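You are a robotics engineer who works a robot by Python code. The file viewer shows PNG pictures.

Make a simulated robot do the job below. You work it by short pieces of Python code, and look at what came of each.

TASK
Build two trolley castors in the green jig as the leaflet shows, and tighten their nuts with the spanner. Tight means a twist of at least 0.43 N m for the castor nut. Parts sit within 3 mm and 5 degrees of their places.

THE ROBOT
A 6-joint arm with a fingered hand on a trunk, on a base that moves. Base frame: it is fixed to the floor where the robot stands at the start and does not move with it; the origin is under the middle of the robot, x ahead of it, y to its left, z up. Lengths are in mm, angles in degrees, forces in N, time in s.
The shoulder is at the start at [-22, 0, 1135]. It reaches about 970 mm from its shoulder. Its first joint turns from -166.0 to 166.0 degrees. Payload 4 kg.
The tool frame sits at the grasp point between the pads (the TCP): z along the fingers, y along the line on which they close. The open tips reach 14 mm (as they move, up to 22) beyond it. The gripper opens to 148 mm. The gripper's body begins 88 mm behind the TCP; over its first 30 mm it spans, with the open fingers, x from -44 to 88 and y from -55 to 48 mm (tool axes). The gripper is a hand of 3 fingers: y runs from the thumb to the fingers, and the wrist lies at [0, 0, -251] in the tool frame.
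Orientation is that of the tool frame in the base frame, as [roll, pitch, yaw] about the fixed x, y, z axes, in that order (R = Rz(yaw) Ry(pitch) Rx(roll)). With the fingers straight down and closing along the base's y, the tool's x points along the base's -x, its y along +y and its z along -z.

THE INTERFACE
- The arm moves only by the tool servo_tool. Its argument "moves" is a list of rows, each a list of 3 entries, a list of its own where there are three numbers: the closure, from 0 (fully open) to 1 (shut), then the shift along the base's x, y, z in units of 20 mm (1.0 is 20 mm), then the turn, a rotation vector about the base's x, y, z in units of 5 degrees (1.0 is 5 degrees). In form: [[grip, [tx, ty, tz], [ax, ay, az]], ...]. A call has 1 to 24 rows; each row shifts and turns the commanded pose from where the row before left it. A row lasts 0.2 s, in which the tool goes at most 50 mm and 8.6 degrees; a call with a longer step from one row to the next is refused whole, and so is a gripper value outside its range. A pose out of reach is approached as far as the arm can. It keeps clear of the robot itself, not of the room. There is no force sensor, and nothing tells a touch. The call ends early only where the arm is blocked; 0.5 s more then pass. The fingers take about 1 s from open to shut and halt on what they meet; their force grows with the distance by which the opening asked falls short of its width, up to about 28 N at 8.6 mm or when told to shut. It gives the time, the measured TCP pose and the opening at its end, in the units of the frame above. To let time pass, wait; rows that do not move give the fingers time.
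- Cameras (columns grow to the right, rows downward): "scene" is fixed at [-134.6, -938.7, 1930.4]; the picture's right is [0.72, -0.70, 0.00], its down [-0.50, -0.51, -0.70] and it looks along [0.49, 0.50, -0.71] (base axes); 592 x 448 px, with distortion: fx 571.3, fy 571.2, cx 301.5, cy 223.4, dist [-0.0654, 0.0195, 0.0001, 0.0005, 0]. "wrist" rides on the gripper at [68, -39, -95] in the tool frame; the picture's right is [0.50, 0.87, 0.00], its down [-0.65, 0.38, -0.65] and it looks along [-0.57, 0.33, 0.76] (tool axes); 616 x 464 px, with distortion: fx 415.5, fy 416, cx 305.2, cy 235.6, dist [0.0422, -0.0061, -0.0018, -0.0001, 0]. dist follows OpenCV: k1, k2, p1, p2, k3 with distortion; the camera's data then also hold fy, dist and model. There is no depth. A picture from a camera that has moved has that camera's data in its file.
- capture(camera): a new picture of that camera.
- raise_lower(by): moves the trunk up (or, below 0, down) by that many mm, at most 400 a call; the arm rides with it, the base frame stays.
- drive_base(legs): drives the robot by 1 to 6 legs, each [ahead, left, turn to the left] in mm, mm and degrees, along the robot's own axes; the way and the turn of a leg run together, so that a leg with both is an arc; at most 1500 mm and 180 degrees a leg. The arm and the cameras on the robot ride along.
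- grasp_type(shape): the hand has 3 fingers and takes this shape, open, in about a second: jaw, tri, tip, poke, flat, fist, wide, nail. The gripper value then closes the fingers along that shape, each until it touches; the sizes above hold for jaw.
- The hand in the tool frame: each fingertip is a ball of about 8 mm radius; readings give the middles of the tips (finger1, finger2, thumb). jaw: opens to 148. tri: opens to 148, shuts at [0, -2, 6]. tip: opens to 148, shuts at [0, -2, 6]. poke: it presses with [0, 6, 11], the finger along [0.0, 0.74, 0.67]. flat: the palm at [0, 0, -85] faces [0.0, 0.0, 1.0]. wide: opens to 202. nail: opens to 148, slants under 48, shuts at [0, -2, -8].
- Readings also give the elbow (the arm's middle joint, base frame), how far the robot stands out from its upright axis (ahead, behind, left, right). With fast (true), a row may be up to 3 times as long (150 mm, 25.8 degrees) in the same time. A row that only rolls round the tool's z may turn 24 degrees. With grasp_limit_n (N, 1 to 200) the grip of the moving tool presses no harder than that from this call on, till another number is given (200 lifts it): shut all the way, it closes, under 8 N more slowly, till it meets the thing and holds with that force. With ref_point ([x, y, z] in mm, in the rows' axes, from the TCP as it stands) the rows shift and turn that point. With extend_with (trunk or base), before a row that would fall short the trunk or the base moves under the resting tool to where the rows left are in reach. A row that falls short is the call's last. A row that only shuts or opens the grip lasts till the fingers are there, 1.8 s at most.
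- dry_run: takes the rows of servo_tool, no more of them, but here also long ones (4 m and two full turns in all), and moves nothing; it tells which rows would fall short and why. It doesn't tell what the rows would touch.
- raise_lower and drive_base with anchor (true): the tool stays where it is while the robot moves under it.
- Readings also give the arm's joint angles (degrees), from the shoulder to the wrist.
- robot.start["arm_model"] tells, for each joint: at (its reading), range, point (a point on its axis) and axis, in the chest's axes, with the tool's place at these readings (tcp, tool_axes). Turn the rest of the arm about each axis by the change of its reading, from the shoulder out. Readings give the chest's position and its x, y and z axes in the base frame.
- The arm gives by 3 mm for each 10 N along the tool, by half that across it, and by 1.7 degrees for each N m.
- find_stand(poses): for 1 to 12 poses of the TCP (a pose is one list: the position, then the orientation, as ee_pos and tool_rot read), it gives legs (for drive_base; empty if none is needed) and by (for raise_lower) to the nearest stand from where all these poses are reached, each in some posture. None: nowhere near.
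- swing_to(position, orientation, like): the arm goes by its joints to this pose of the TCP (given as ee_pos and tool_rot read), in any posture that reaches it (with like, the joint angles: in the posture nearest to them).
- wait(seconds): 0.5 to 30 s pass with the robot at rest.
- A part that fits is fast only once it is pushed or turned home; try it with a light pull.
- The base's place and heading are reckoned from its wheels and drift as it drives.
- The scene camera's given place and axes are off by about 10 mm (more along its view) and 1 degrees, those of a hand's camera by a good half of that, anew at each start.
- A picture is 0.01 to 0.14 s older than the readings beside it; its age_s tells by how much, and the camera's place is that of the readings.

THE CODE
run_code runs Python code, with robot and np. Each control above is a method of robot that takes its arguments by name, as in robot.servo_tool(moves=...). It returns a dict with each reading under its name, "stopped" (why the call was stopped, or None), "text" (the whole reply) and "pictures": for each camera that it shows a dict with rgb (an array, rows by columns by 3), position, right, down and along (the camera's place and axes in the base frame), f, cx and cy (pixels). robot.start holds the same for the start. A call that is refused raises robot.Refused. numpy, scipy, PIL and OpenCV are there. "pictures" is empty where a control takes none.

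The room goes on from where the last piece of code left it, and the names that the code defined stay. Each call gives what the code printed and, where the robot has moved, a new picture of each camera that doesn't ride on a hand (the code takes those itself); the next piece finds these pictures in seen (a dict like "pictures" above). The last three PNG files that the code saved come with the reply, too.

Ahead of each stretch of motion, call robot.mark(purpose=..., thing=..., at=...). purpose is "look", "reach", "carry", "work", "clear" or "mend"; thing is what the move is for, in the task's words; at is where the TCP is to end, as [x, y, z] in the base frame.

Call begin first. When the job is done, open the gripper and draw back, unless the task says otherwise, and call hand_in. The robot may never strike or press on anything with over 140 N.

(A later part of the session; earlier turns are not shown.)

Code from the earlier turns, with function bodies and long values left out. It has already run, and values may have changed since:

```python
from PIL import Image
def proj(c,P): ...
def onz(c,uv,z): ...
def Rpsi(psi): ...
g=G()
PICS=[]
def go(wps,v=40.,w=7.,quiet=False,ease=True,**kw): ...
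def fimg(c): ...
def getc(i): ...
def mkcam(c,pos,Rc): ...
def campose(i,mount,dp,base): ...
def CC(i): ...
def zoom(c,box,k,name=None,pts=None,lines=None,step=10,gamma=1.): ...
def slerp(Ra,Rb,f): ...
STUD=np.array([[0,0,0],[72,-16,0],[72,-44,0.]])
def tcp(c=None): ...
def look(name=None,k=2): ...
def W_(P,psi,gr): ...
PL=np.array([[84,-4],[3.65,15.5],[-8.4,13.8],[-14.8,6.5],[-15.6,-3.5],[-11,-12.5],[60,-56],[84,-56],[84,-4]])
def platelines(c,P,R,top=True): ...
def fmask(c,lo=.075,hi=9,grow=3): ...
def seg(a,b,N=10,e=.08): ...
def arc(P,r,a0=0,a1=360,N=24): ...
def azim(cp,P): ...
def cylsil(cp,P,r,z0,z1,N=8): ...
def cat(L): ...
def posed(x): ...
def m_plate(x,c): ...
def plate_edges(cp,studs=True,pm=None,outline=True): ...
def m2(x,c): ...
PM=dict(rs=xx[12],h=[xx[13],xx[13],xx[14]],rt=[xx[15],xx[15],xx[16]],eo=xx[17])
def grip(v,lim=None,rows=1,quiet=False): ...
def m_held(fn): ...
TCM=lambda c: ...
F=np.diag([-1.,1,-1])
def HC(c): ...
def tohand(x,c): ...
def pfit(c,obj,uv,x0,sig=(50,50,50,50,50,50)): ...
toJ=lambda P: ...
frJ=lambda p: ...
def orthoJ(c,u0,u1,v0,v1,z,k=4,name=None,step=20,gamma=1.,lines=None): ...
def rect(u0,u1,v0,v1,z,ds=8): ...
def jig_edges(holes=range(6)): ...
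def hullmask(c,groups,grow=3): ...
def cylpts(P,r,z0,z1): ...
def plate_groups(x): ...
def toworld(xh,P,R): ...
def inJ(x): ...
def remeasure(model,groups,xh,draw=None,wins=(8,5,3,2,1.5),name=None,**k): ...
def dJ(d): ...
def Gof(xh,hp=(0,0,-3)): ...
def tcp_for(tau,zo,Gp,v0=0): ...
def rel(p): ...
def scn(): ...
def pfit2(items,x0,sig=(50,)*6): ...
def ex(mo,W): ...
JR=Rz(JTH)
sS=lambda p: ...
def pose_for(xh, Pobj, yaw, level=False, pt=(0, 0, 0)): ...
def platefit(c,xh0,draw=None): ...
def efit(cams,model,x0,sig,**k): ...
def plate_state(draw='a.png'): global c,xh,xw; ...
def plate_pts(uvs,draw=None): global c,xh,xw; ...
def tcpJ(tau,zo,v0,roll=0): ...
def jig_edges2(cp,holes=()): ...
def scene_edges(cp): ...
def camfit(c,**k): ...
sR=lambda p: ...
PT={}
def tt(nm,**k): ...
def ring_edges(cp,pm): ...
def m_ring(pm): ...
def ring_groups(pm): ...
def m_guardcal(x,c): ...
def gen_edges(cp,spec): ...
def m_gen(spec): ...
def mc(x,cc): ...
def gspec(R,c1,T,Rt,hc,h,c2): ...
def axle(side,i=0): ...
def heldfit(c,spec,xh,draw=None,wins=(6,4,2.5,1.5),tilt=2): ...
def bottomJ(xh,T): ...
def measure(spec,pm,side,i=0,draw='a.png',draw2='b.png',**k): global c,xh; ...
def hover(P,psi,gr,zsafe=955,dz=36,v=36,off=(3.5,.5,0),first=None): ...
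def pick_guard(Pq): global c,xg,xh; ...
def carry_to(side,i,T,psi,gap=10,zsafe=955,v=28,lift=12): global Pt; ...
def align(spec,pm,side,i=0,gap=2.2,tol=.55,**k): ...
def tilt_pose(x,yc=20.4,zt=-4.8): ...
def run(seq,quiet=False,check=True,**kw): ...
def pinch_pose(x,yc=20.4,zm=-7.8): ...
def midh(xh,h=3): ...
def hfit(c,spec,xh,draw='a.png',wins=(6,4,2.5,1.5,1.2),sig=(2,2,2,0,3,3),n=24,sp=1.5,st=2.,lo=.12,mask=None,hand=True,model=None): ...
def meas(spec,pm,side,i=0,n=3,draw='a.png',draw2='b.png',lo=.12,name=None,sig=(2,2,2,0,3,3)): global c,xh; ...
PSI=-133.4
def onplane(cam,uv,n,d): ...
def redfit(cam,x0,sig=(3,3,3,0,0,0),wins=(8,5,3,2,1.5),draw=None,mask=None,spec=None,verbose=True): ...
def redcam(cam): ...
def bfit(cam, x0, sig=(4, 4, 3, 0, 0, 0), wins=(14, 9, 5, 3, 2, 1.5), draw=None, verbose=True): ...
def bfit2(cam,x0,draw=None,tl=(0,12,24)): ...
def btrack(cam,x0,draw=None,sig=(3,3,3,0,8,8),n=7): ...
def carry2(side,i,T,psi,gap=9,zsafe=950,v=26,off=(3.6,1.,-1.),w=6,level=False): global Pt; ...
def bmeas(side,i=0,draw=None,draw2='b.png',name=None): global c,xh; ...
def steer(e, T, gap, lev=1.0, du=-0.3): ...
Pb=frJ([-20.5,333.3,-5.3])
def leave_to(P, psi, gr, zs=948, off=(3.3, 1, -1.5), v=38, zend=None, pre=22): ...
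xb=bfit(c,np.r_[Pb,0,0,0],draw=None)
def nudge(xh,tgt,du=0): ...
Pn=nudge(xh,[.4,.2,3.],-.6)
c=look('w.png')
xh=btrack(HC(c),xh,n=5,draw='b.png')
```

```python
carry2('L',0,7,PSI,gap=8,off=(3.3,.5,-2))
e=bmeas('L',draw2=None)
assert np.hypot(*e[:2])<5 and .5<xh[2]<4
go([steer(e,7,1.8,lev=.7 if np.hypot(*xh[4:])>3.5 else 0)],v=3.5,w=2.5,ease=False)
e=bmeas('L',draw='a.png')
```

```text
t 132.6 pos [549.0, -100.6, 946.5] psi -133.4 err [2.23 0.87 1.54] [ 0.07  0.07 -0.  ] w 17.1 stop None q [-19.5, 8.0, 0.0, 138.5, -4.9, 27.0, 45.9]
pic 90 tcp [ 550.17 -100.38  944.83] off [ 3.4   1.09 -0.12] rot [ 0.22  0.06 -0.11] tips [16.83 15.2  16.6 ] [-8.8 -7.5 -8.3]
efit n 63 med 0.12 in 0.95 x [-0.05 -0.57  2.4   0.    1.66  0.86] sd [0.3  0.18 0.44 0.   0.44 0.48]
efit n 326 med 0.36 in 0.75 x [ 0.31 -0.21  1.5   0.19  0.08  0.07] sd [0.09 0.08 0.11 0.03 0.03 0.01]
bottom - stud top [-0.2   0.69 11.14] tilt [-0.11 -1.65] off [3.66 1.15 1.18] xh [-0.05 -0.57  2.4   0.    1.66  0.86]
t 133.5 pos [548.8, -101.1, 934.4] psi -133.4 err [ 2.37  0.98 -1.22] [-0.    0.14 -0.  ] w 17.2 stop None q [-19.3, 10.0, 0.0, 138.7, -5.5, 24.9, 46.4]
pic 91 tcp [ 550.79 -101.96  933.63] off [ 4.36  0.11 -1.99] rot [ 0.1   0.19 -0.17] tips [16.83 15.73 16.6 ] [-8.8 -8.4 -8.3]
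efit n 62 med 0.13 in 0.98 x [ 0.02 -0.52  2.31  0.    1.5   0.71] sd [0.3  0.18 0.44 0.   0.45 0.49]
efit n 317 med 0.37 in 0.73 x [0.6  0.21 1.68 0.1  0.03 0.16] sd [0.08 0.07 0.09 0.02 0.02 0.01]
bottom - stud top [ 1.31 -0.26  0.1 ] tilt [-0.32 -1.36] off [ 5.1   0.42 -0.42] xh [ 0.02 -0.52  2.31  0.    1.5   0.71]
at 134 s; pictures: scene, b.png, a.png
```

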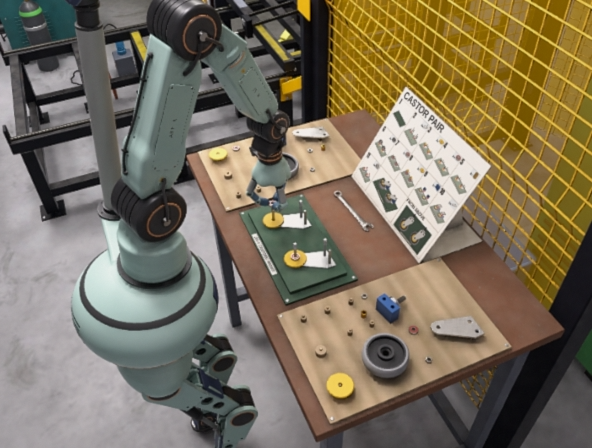

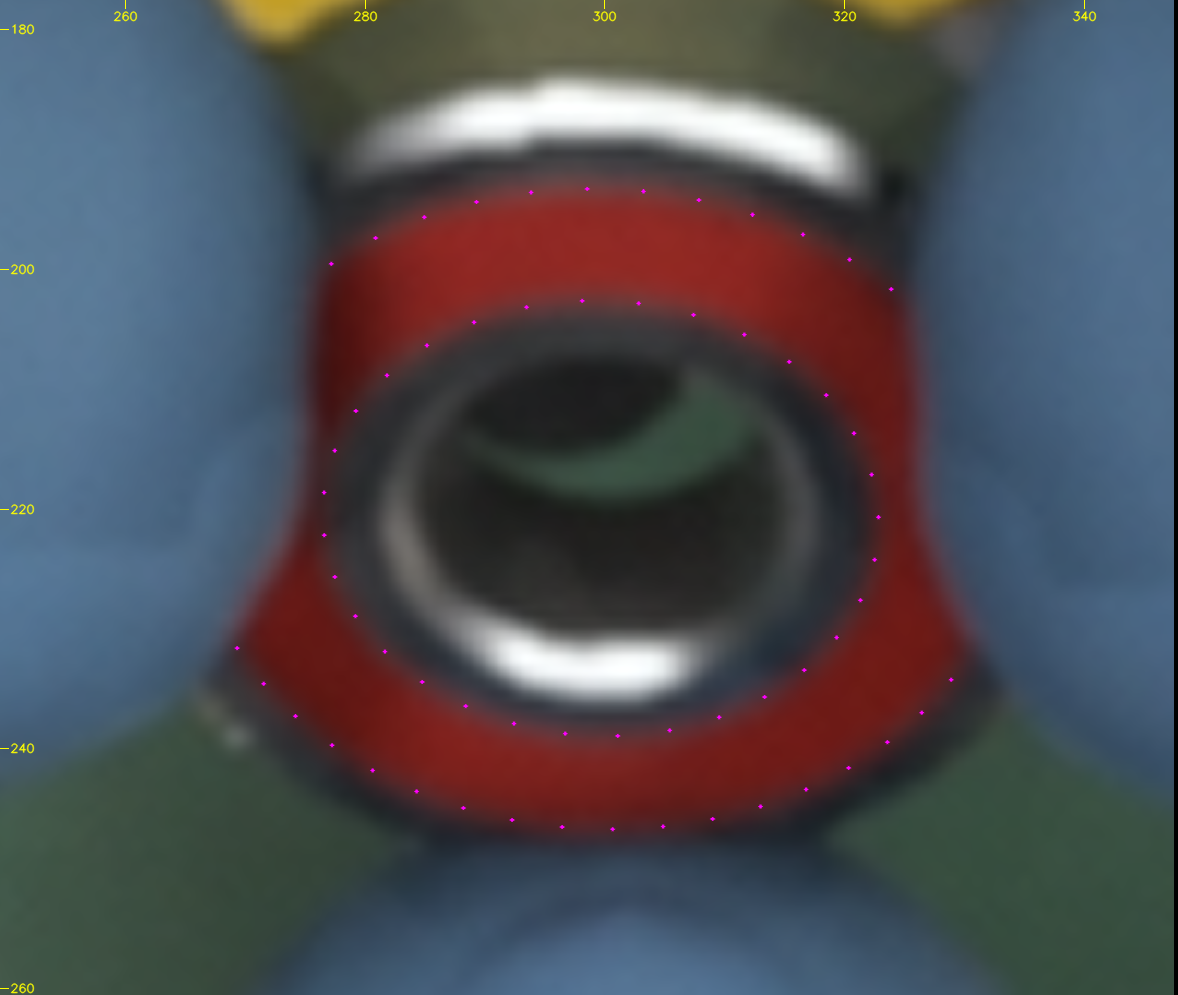

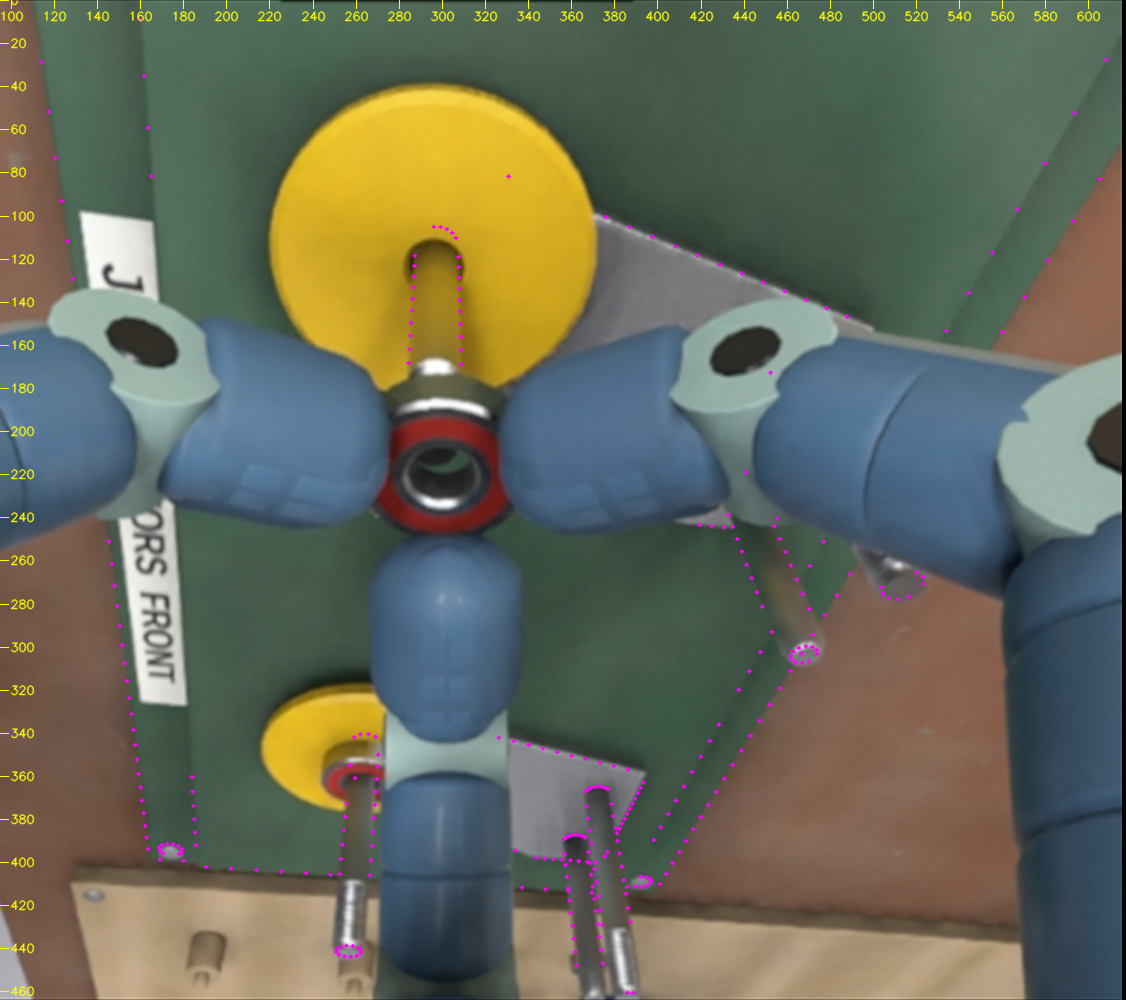

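```python
robot.mark(purpose='carry',thing='first bearing (left castor)',at=[float(v) for v in frJ([0,150,17])])
P1=g.P+dJ([-e[0]-.2,-e[1],0])
run([(P1,g.R,1.),(P1+[0,0,-1],g.R,1.),(P1+[0,0,-3.5],g.R,1.),(P1+[0,0,-6.5],g.R,1.),(P1+dJ([-.2,0,-10]),g.R,1.)])
e=bmeas('L',draw=None,name='w.png')
```

```text
t 135.0 pos [548.1, -100.1, 923.8] psi -133.4 err [ 3.17  1.11 -1.82] [ 0.07  0.07 -0.  ] w 17.3 stop None q [-19.6, 11.4, 0.0, 139.3, -6.0, 22.8, 47.2]
pic 92 tcp [ 548.91 -100.    924.54] off [ 3.97  1.21 -1.09] rot [ 0.02  0.2  -0.13] tips [15.45 16.07 16.4 ] [-9.1 -7.9 -8.7]
efit n 60 med 0.11 in 0.95 x [0.51 1.04 2.09 0.   1.91 1.89] sd [0.3  0.18 0.43 0.   0.45 0.48]
efit n 299 med 0.50 in 0.65 x [-0.44 -0.25 -0.2   0.19 -0.13  0.17] sd [0.1  0.08 0.1  0.02 0.03 0.02]
bottom - stud top [ -0.41  -0.61 -11.25] tilt [ 0.28 -2.61] off [ 3.93  1.21 -1.55] xh [0.51 1.04 2.09 0.   1.91 1.89]
at 135 s; pictures: scene, w.png, b.png
```

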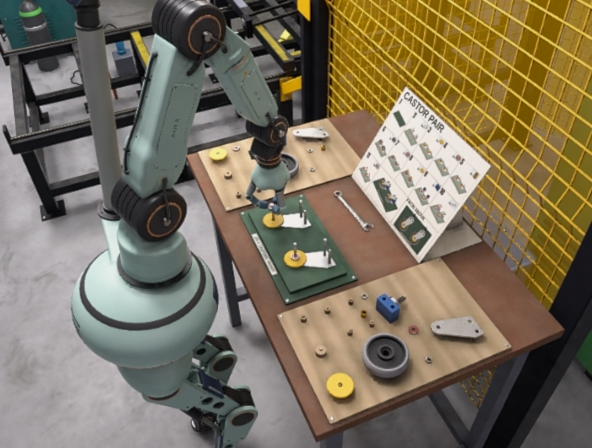

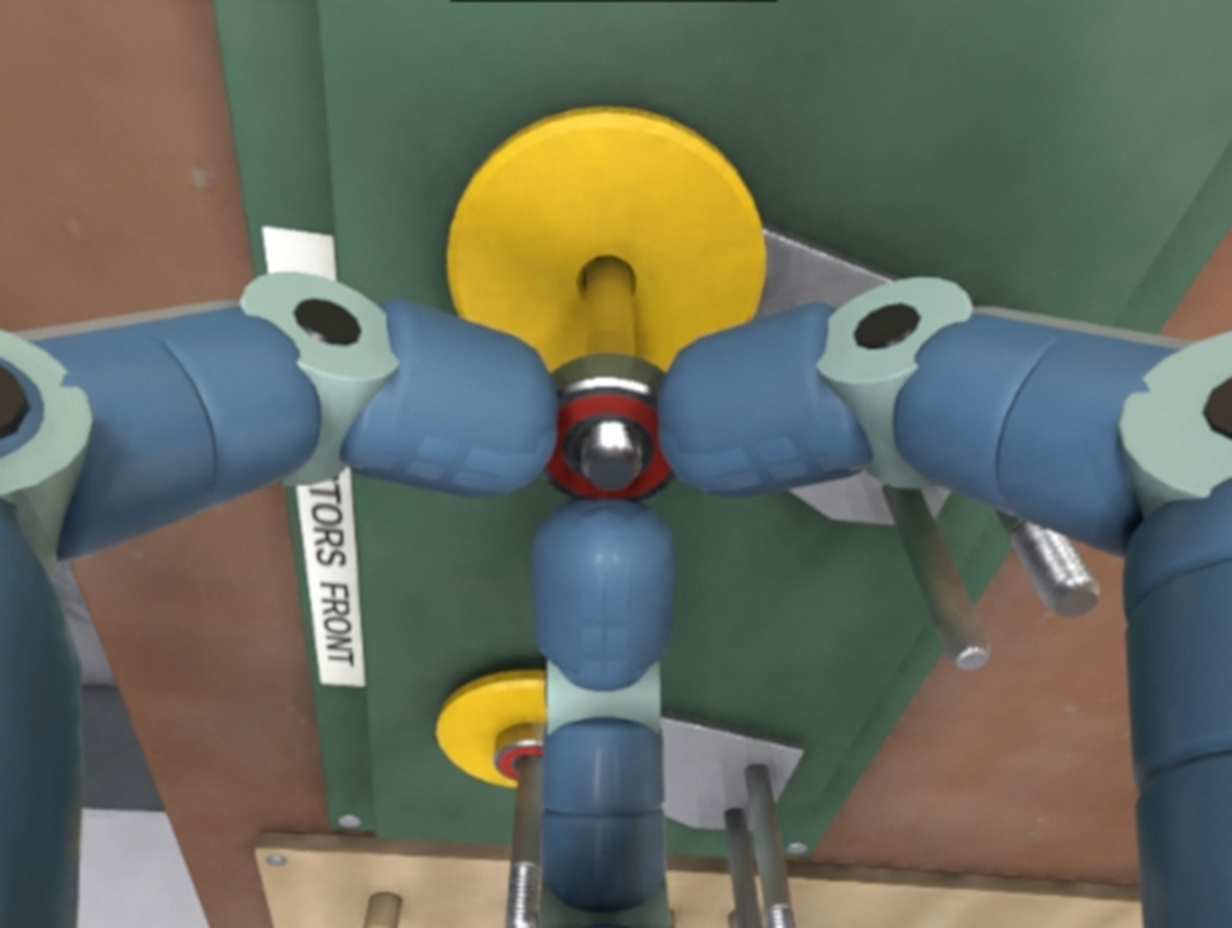

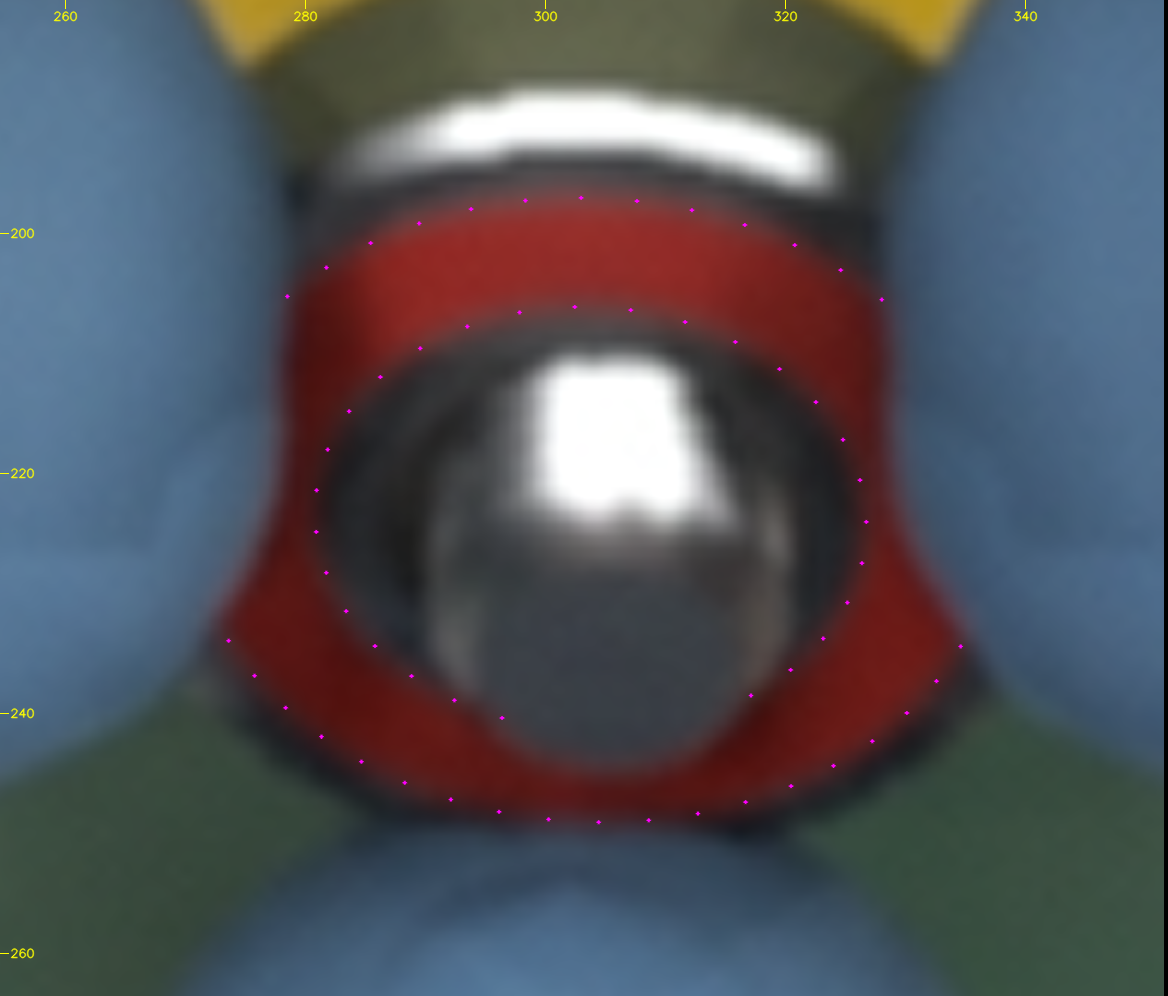

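```python
go([(g.P+dJ([-e[0]-.6,-e[1]*.7,-49.5-e[2]]),g.R,g.grip)],v=9)
robot.mark(purpose='clear',thing='first bearing (left castor)',at=[float(v) for v in frJ([0,150,80])])
grip(.80)
c=look();c=camfit(c);xb=bfit(c,np.r_[frJ([0,150,17.5]),0,0,0],sig=(3,3,3,0,3,3));print(toJ(xb[:3]),xb[4:])
ims=[]
for i in (69,74,80,59):
    ci=CC(i);uv=proj(ci,np.array(PT['Rsp'])-[0,0,8])[0];ims.append(zoom(ci,(uv[0]-35,uv[1]-35,uv[0]+35,uv[1]+35),6))
Image.fromarray(np.hstack([i[:414,:414] for i in ims])).save('a.png')
SC=scn();orthoJ(SC,100,400,230,560,0,k=3,name='b.png')
```

```text
t 138.8 pos [548.3, -100.5, 884.4] psi -133.4 err [ 3.39  0.24 -2.97] [-0.    0.14 -0.  ] w 17.4 stop None q [-19.2, 18.2, 0.0, 139.8, -8.5, 15.7, 49.4]
t 139.8 pos [547.9, -100.2, 884.5] psi -133.4 err [ 2.99  0.54 -2.87] [-0.    0.14 -0.  ] w 28.8 stop None q [-19.2, 18.1, 0.0, 139.8, -8.5, 15.7, 49.5]
pic 93 tcp [548.85 -99.53 884.46] off [ 3.94  1.21 -2.92] rot [ 0.11  0.02 -0.18] tips [22.73 21.8  23.1 ] [-7.5 -8.4 -7.8]
efit n 206 med 0.23 in 0.78 x [-1.09 -0.27  0.22 -0.14 -0.04  0.13] sd [0.06 0.06 0.06 0.02 0.03 0.02]
efit n 65 med 0.06 in 0.98 x [ 549.33 -101.58  885.64    0.     -0.29   -0.17] sd [0.04 0.2  0.24 0.   0.44 0.35]
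[ -0.68 148.6   16.97] [-0.29 -0.17]
at 140 s; pictures: scene, a.png, b.png
```

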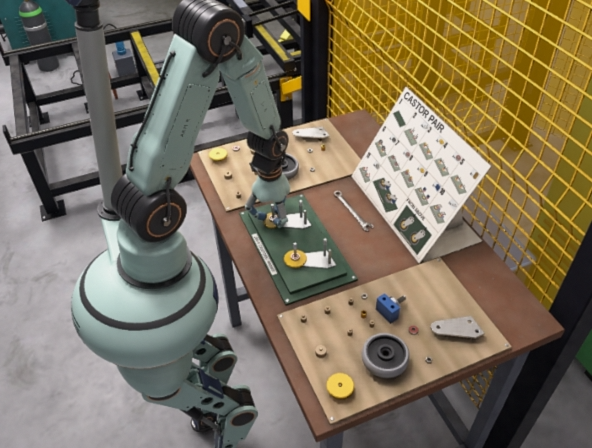

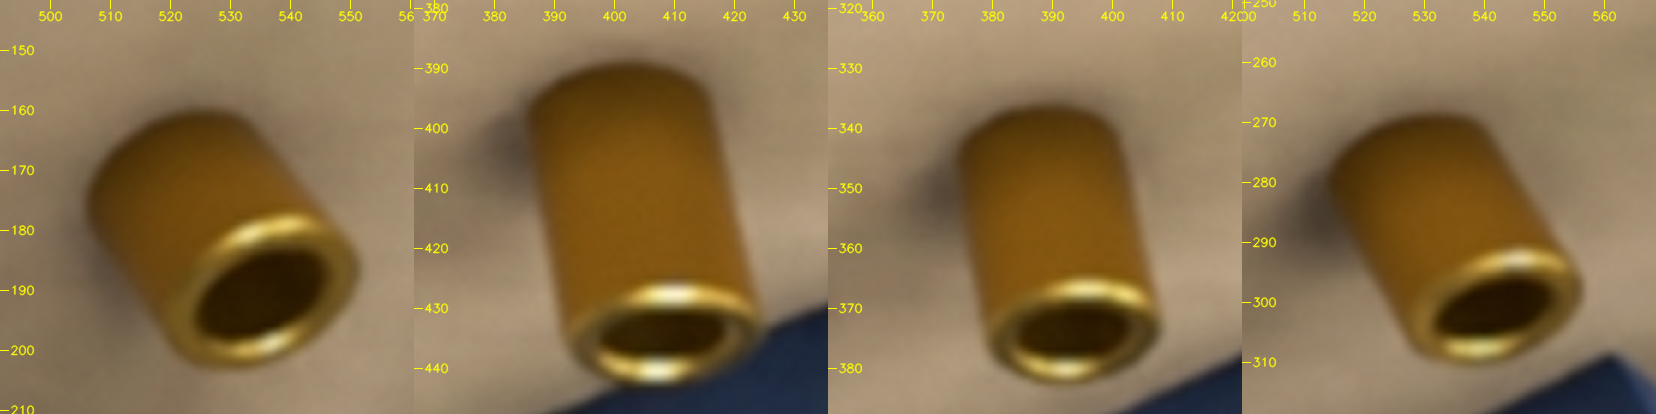

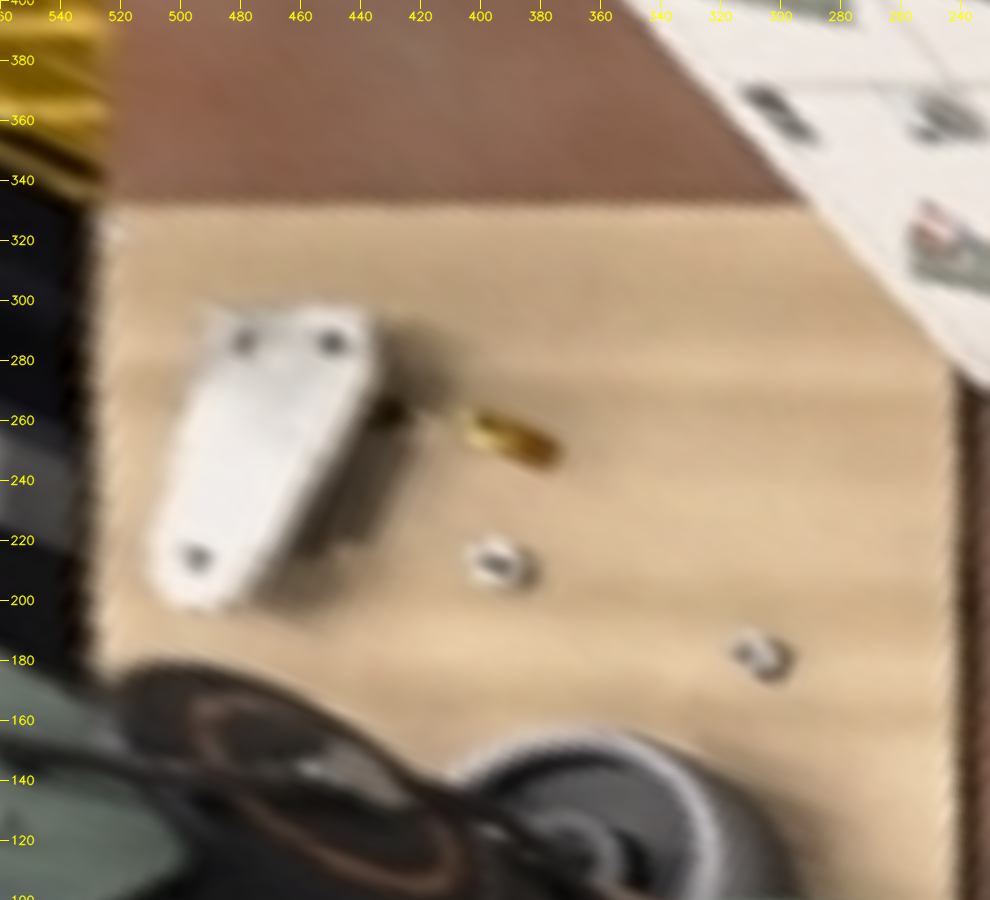

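```python
print(PL,STUD,PM)
def m_sp(x,c):
    spec=[(x[3],-x[4]+.6,None,-.6,12),(x[3],-x[4]+.5,-75,75,14),(x[3],-.6,110,250,14)]
    P=np.array([x[0],x[1],x[2]+x[4]]);p,T=gen_edges(c['position']-P,spec);return c,P+p,T
for i in (69,70,74,80,59):
    x=efit([CC(i)],m_sp,[493.8,-464.2,856.2,6,16],[3,3,0,1,2],wins=(10,6,4,2.5,1.5),draw='a.png')
```

```text
[[ 84.    -4.  ]
 [  3.65  15.5 ]
 [ -8.4   13.8 ]
 [-14.8    6.5 ]
 [-15.6   -3.5 ]
 [-11.   -12.5 ]
 [ 60.   -56.  ]
 [ 84.   -56.  ]
 [ 84.    -4.  ]] [[  0.   0.   0.]
 [ 72. -16.   0.]
 [ 72. -44.   0.]] {'rs': np.float64(3.788406872515713), 'h': [np.float64(57.44179376403189), np.float64(57.44179376403189), np.float64(47.30589928462084)], 'rt': [np.float64(2.9334445304344396), np.float64(2.9334445304344396), np.float64(2.2638449277009225)], 'eo': np.float64(0.14452410691677486)}
efit n 48 med 0.09 in 0.94 x [ 494.39 -466.56  856.2     6.39   13.54] sd [0.05 0.07 0.   0.03 0.15]
numpy/_core/fromnumeric.py:3860: RuntimeWarning: Mean of empty slice.
  return _methods._mean(a, axis=axis, dtype=dtype,
numpy/_core/_methods.py:144: RuntimeWarning: invalid value encountered in scalar divide
  ret = ret.dtype.type(ret / rcount)
efit n 0 med nan in nan x [ 493.8 -464.2  856.2    6.    16. ] sd [3. 3. 0. 1. 2.]
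efit n 48 med 0.12 in 0.94 x [ 495.17 -464.72  856.2     6.38   15.16] sd [0.09 0.08 0.   0.03 0.08]
efit n 48 med 0.11 in 0.96 x [ 497.15 -466.68  856.2     6.46   14.89] sd [0.08 0.08 0.   0.04 0.11]
efit n 50 med 0.07 in 0.92 x [ 495.85 -466.46  856.2     6.4    14.35] sd [0.1  0.05 0.   0.04 0.13]
at 140 s; pictures: a.png
```

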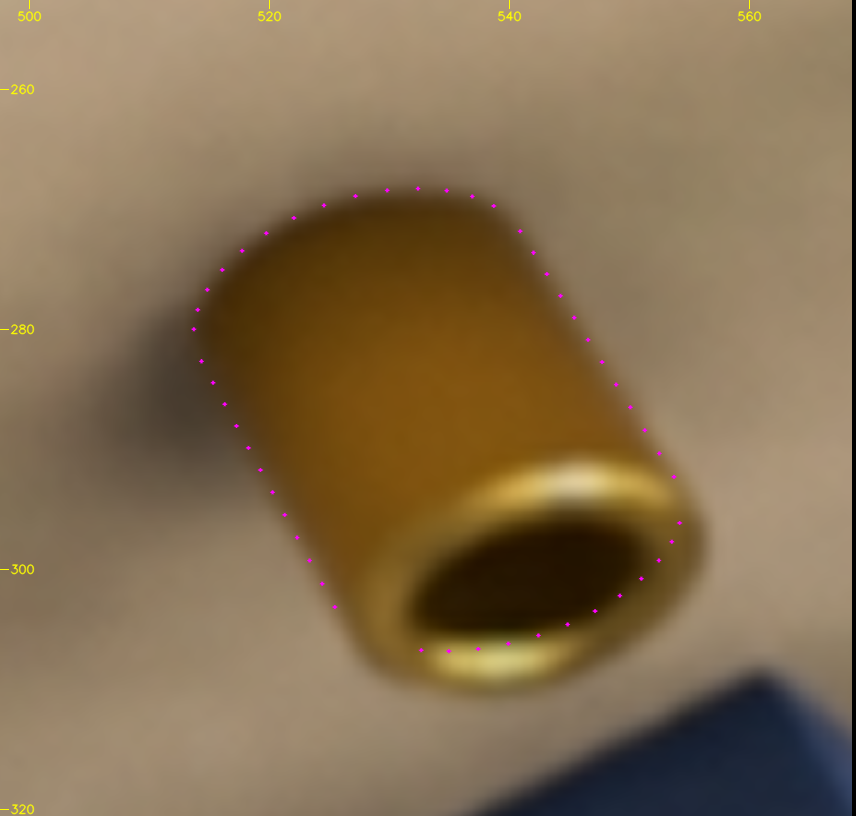

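```python
for i,p in ((69,(494.39,-466.56)),(74,(495.17,-464.72)),(80,(497.15,-466.68)),(59,(495.85,-466.46))):
    x=efit([CC(i)],m_sp,[*p,856.2,6.4,17],[1,1,0,.3,1],wins=(2,1.5),draw='a.png')
def jigonly(cp):
    P,T,ok=jig_edges2(cp,g.holes);P=P.copy();P[~ok]=cp+[0,0,500];return P,T
def jointfit(c,sides,mask=None,draw=None,edges=None,store=True,sp=.8,sr=.15,tilt=0):
    i=c['id'];c0=getc(i);fimg(c0);edges=edges or (lambda cp,side:plate_edges(cp))
    def m(x,_):
        cc=mkcam(c0,*campose(i,g.mount,x[:6],g.base));cp=toJ(cc['position']);Ls=[jigonly(cp)]
        for s_ in g.plates:
            xp=np.array(g.plates[s_],float)
            if s_ in sides: j=6+5*sides.index(s_);xp=xp+[x[j],x[j+1],0,x[j+2],x[j+3],x[j+4]]
            Po,Ro=posed(xp);p,T=edges(Ro.T@(cp-Po),s_);Ls.append((Po+p@Ro.T,T@Ro.T))
        p,T=cat(Ls);return cc,frJ(p),T@JR.T
    mk=fmask(c0) if mask is None else fmask(c0)|mask
    x=efit([c0],m,np.zeros(6+5*len(sides)),[sp]*3+[sr]*3+[.6,.6,.6,tilt,tilt]*len(sides),wins=(5,3,2,1.5),masks=[mk],draw=draw)
    if store:
        g.dp[i]=x[:6]
        if i==len(PICS)-1: g.off=tcp()[0]-g.P
    return x
print(g.plates)
for i in (90,91,92,93): x=jointfit(CC(i),'L',store=False,draw='b.png',tilt=.5)
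```

```text
efit n 52 med 0.08 in 1.00 x [ 494.38 -466.59  856.2     6.41   16.34] sd [0.05 0.07 0.   0.03 0.13]
efit n 44 med 0.14 in 0.95 x [ 495.17 -464.71  856.2     6.38   16.38] sd [0.09 0.08 0.   0.04 0.11]
efit n 52 med 0.14 in 0.90 x [ 497.14 -466.67  856.2     6.44   16.62] sd [0.08 0.08 0.   0.04 0.12]
efit n 52 med 0.09 in 0.92 x [ 495.86 -466.47  856.2     6.41   16.38] sd [0.09 0.05 0.   0.04 0.12]
{'R': array([ 0.26,  0.32,  4.3 , -0.34,  0.  ,  0.  ]), 'L': array([ -0.22, 149.79,   4.3 ,  -0.15,   0.  ,   0.  ])}
efit n 337 med 0.29 in 0.75 x [ 0.13  0.85  1.45  0.1  -0.02  0.06  0.17  0.68  0.28 -0.11 -0.84] sd [0.15 0.19 0.1  0.03 0.03 0.02 0.07 0.16 0.07 0.1  0.09]
efit n 331 med 0.38 in 0.76 x [ 0.4   1.46  1.26 -0.07 -0.12  0.12  0.03  0.42  0.44  0.19 -0.41] sd [0.15 0.18 0.09 0.03 0.03 0.02 0.07 0.17 0.07 0.08 0.08]
efit n 302 med 0.33 in 0.75 x [ 0.34  0.35  0.02  0.18  0.    0.1  -0.28  0.32  0.47 -0.58  0.1 ] sd [0.15 0.19 0.11 0.03 0.04 0.02 0.08 0.16 0.05 0.08 0.07]
efit n 220 med 0.22 in 0.78 x [-0.94 -0.11  0.11 -0.17  0.02  0.16 -0.38 -0.54  0.73  0.11 -0.07] sd [0.14 0.18 0.1  0.03 0.05 0.02 0.09 0.19 0.05 0.06 0.06]
at 140 s; pictures: a.png, b.png
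```

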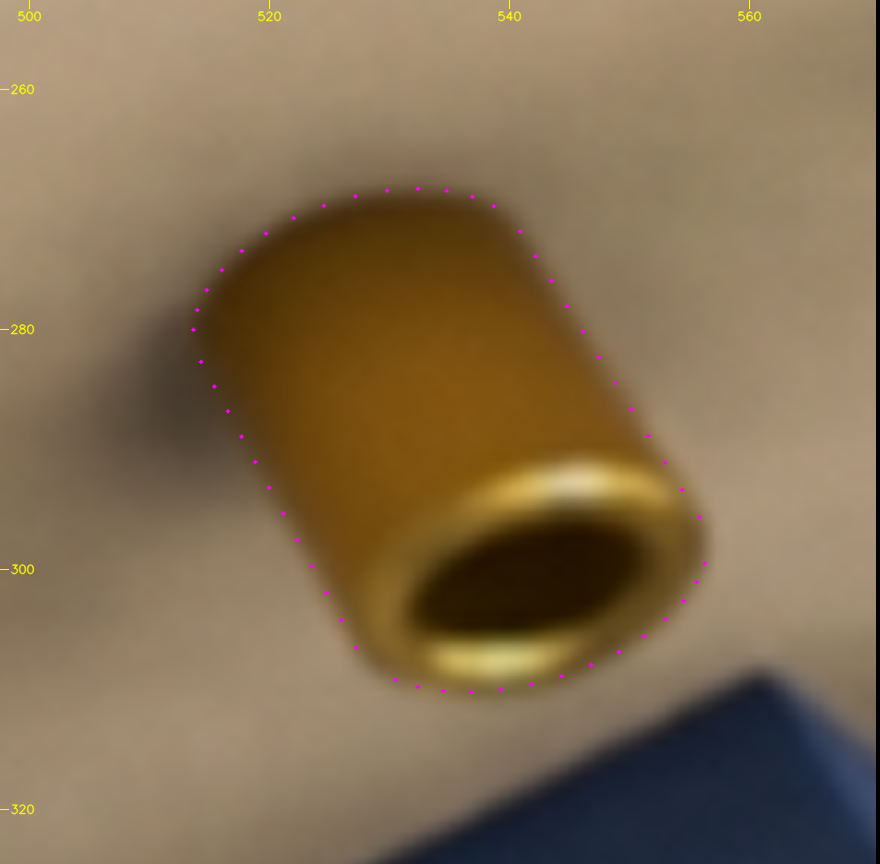

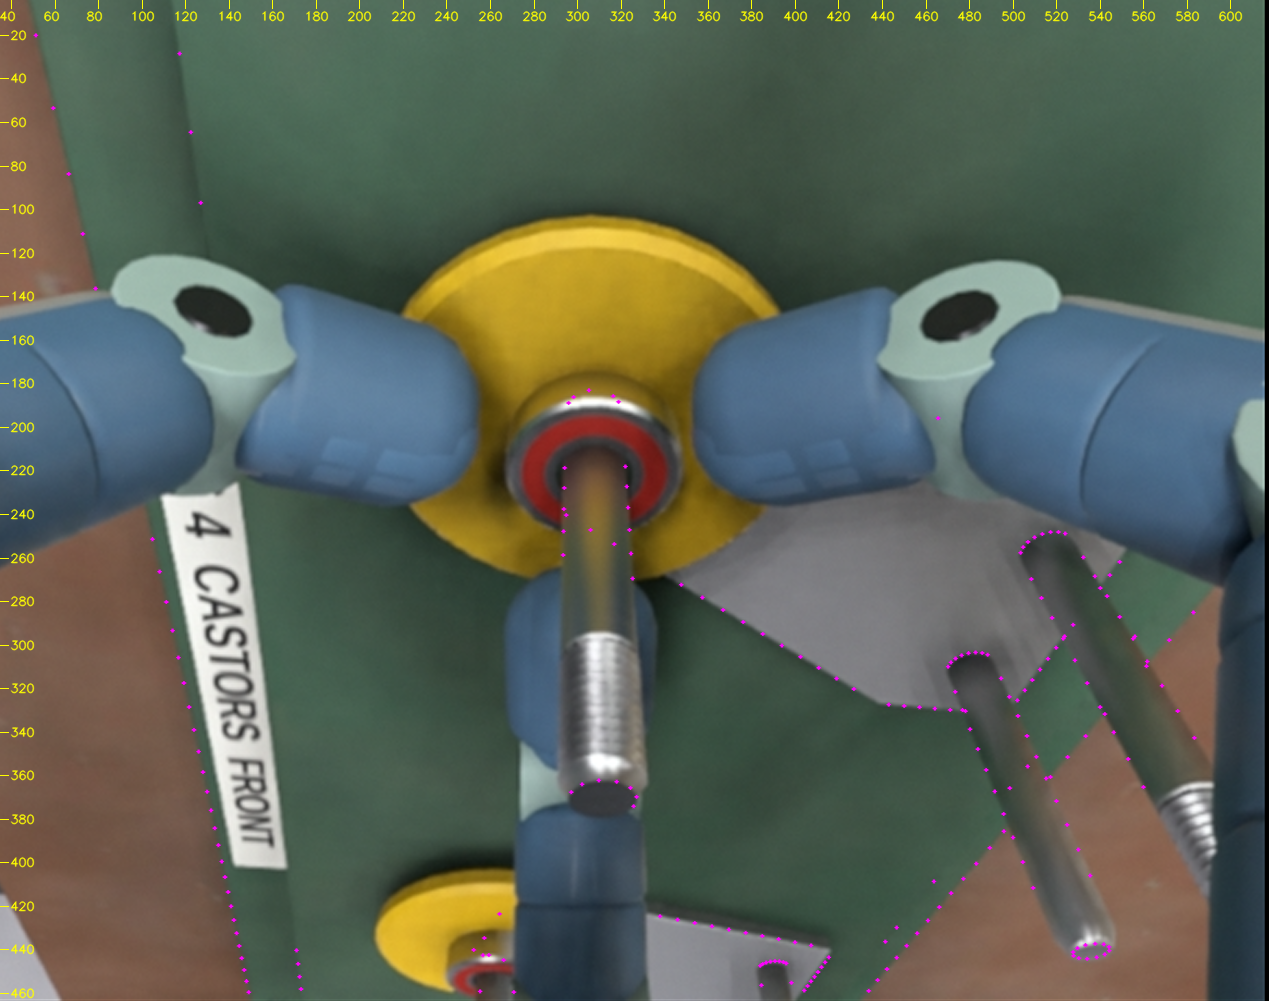

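```python
g.plates['L']=g.plates['L']+[-.38,-.54,0,.6,0,0]
SP={'R':6.4,'T':16.3}
SS=[(6.4,-15.7,None,-.6,12),(6.4,-15.8,-75,75,14),(6.4,-.6,110,250,14)]
Ps=frJ([255.3,394,3.8]);ps=-163.4
robot.mark(purpose='reach',thing='spacer (left castor)',at=[float(v) for v in Ps-[0,0,13]])
leave_to(Ps+[0,0,24],ps,.835,off=(5,2,-2))
c=look('w.png')
```

```text
t 143.0 pos [874.0, 35.5, 896.0] psi -163.5 err [ 1.77  4.06 -2.47] [ 0.1   0.03 -0.1 ] w 24.2 stop None q [-32.3, 53.6, 0.0, 61.3, -4.2, 59.2, 86.4]
pic 94 tcp [875.96  34.89 896.11] off [ 3.73  3.45 -2.36] rot [ 0.1  -0.09 -0.11] tips [19.21 20.29 21.2 ] [-8.1 -7.8 -7.1]
at 143 s; pictures: scene, w.png
```

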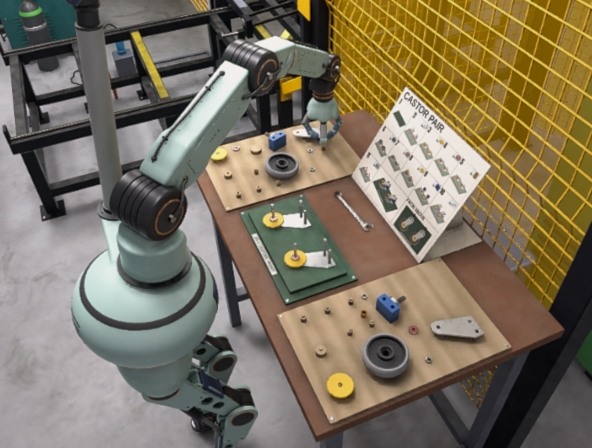

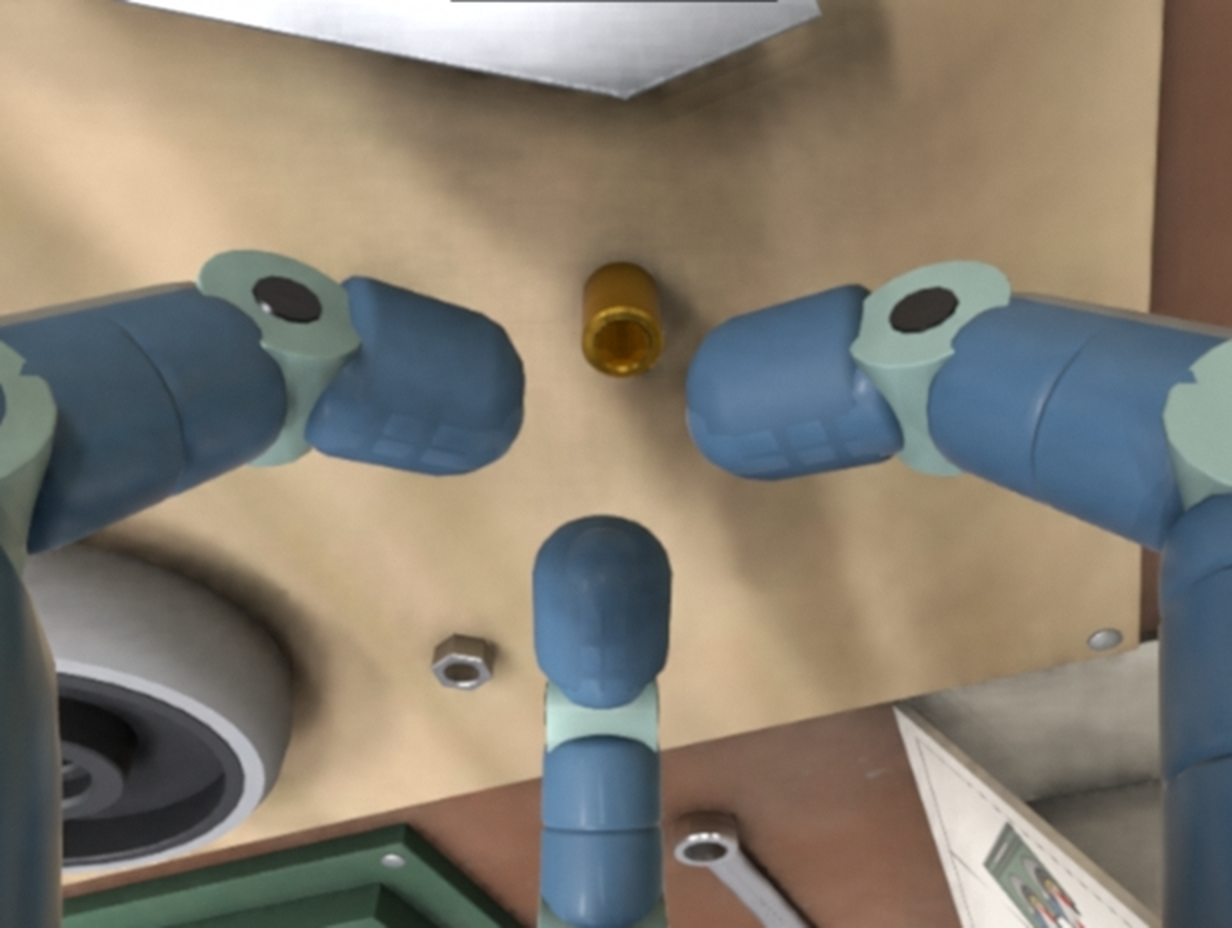

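```python
x0=np.r_[onz(c,(311.5,170),872.5),0,0,0]
xs=efit([c],m_gen(SS),x0,[2,2,1,0,0,0],wins=(4,2.5,1.5),draw='a.png');xh=tohand(xs,c);xh[3]=0;print(xs,xh)
for uv in ((313,49),(410,7),(65,0)):
    p=onz(c,uv,876.5);d=p-xs[:3];print(toJ(p),np.hypot(*d[:2]),np.degrees(np.arctan2(d[1],d[0]))+21.4)
PT['Ln1']=onz(c,(231,335),862.7);print(PT['Ln1'])
Pn=nudge(xh,[0,0,13.],-.3)
robot.mark(purpose='reach',thing='spacer (left castor)',at=[float(v) for v in Pn+g.off])
go([(np.r_[Pn[:2],Pn[2]+20],g.R,g.grip),(Pn,g.R,g.grip)],v=9)
c=look('w.png');xh=efit([HC(c)],m_gen(SS),[0,0,13,0,0,0],[2,2,1,0,0,0],wins=(10,6,4,2.5,1.5),draw='a.png')
```

```text
efit n 52 med 0.16 in 0.88 x [877.39  31.99 871.98   0.     0.     0.  ] sd [0.12 0.13 0.31 0.   0.   0.  ]
[877.39  31.99 871.98   0.     0.     0.  ] [ -0.51   3.22 -24.13   0.     0.07  -0.12]
[270.   427.97   7.83] 37.94586879760969 68.30404616566204
[294.02 428.1    7.83] 51.95654174965178 42.920555786612354
[221.42 457.79   7.83] 73.68659508904435 117.95864180658756
[783.95 -13.76 862.7 ]
t 144.5 pos [875.5, 29.1, 859.3] psi -163.4 err [ 2.15  0.49 -2.04] [ 0.12 -0.07  0.  ] w 24.2 stop None q [-31.5, 56.7, 0.0, 61.5, -4.3, 55.8, 85.9]
pic 95 tcp [876.67  29.09 858.53] off [ 3.32  0.48 -2.81] rot [ 0.24 -0.14 -0.06] tips [19.21 20.29 21.2 ] [-8.1 -7.8 -7.1]
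efit n 50 med 0.23 in 0.76 x [-2.28 -3.25 13.79  0.    0.    0.  ] sd [0.13 0.08 0.19 0.   0.   0.  ]
at 145 s; pictures: scene, w.png, a.png
```

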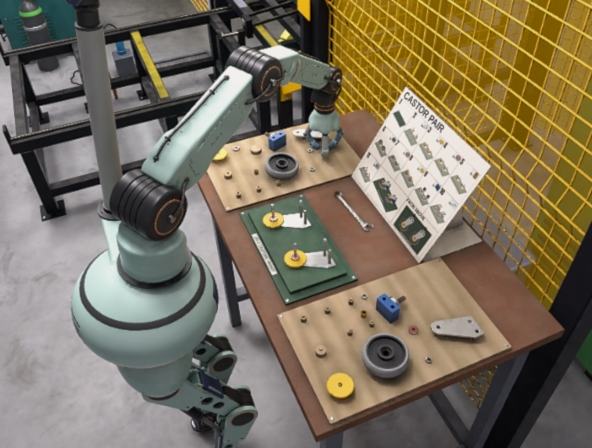

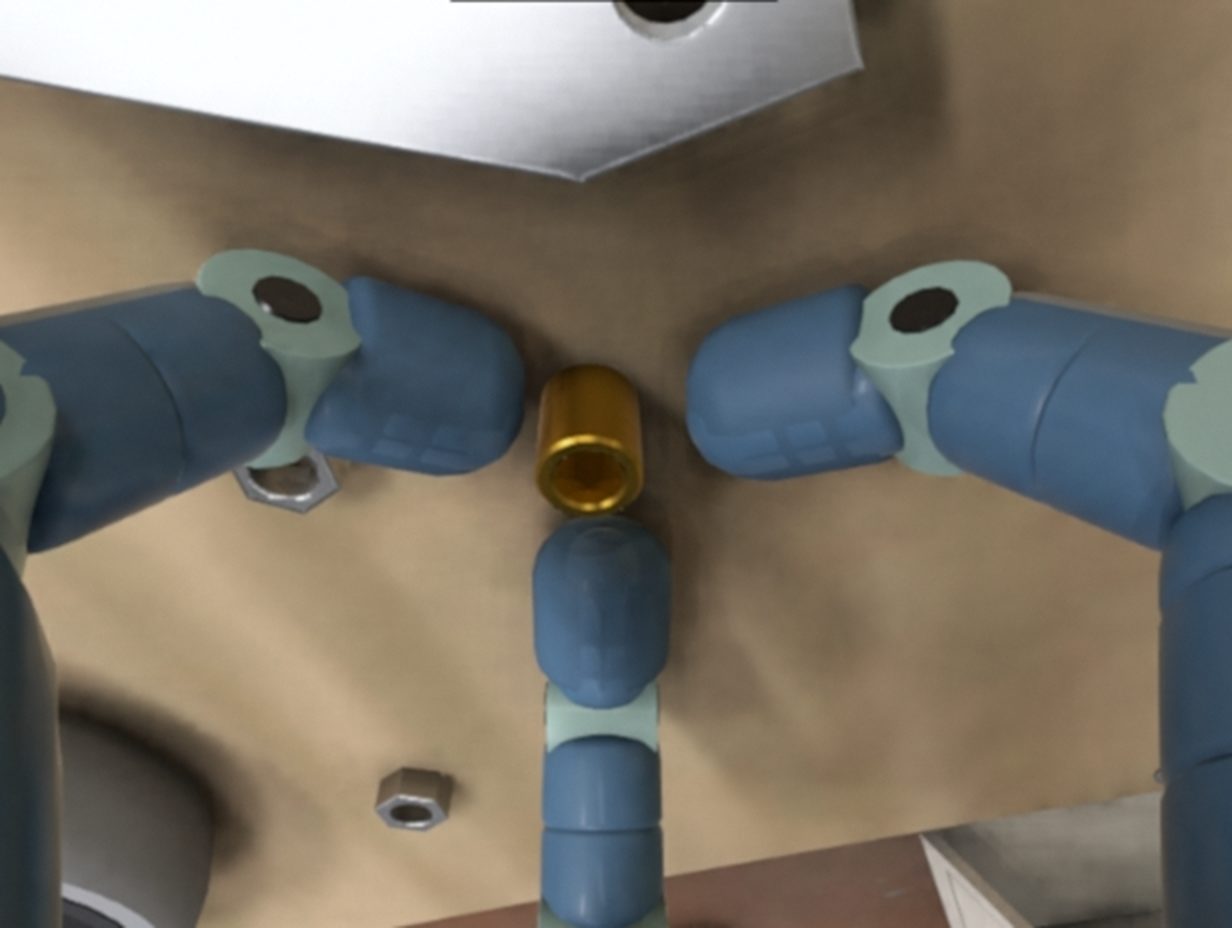

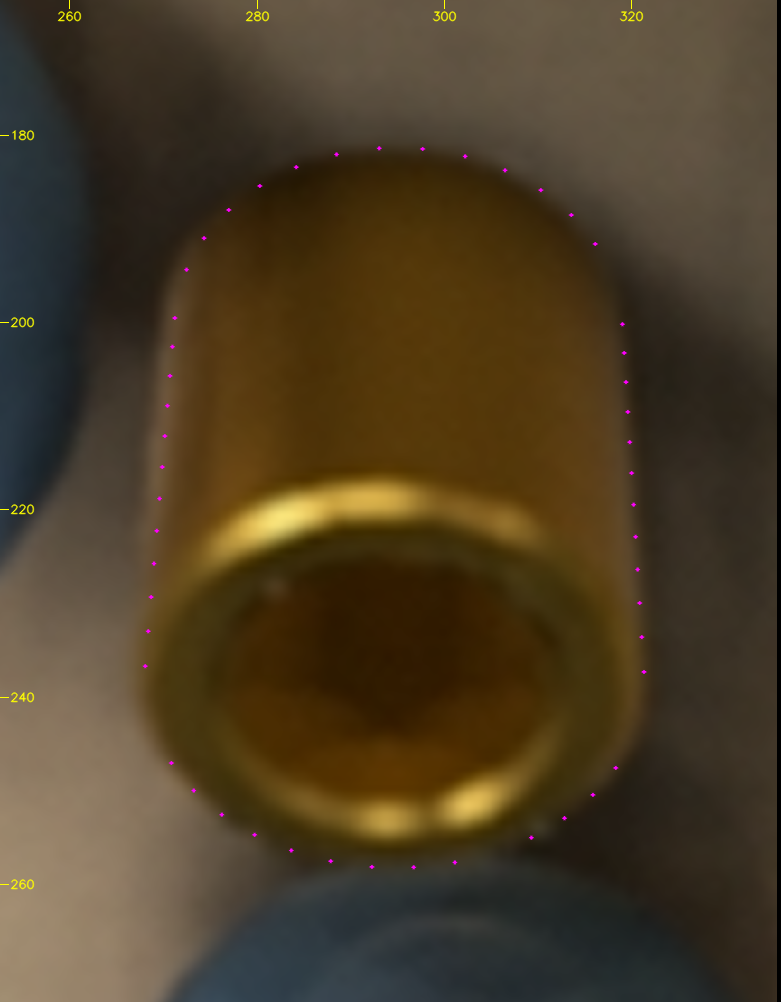

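```python
go([(g.P+.75*(nudge(xh,[0,0,13.5])-g.P),g.R,g.grip)],v=4,ease=False)
c=look();xh=efit([HC(c)],m_gen(SS),[0,0,13.5,0,0,0],[2,2,.7,0,0,0],wins=(8,6,4,2.5,1.5),draw='a.png')
assert np.hypot(*xh[:2])<1.8
grip(1.,4)
c=look('w.png');print(g.last['width'])
```

```text
t 145.2 pos [875.8, 30.6, 858.9] psi -163.5 err [ 1.5  -0.84 -2.66] [ 0.1   0.03 -0.1 ] w 24.2 stop None q [-31.7, 57.0, 0.0, 61.0, -4.3, 56.1, 86.1]
pic 96 tcp [878.21  31.78 859.14] off [ 3.91  0.34 -2.42] rot [ 0.15 -0.12 -0.1 ] tips [19.21 20.29 21.2 ] [-8.1 -7.8 -7.1]
efit n 49 med 0.27 in 0.78 x [-0.97 -0.78 14.44  0.    0.    0.  ] sd [0.13 0.09 0.19 0.   0.   0.  ]
t 146.3 pos [875.9, 30.6, 858.8] psi -163.4 err [ 1.6  -0.84 -2.76] [0.1  0.03 0.  ] w 10.0 stop None q [-31.7, 57.0, 0.0, 61.1, -4.3, 56.0, 86.1]
pic 97 tcp [878.24  31.78 859.12] off [ 3.94  0.35 -2.44] rot [ 0.16 -0.13 -0.09] tips [12.66 11.66 12.9 ] [-7.7 -7.3 -9.4]
10.0
at 146 s; pictures: scene, a.png, w.png
```

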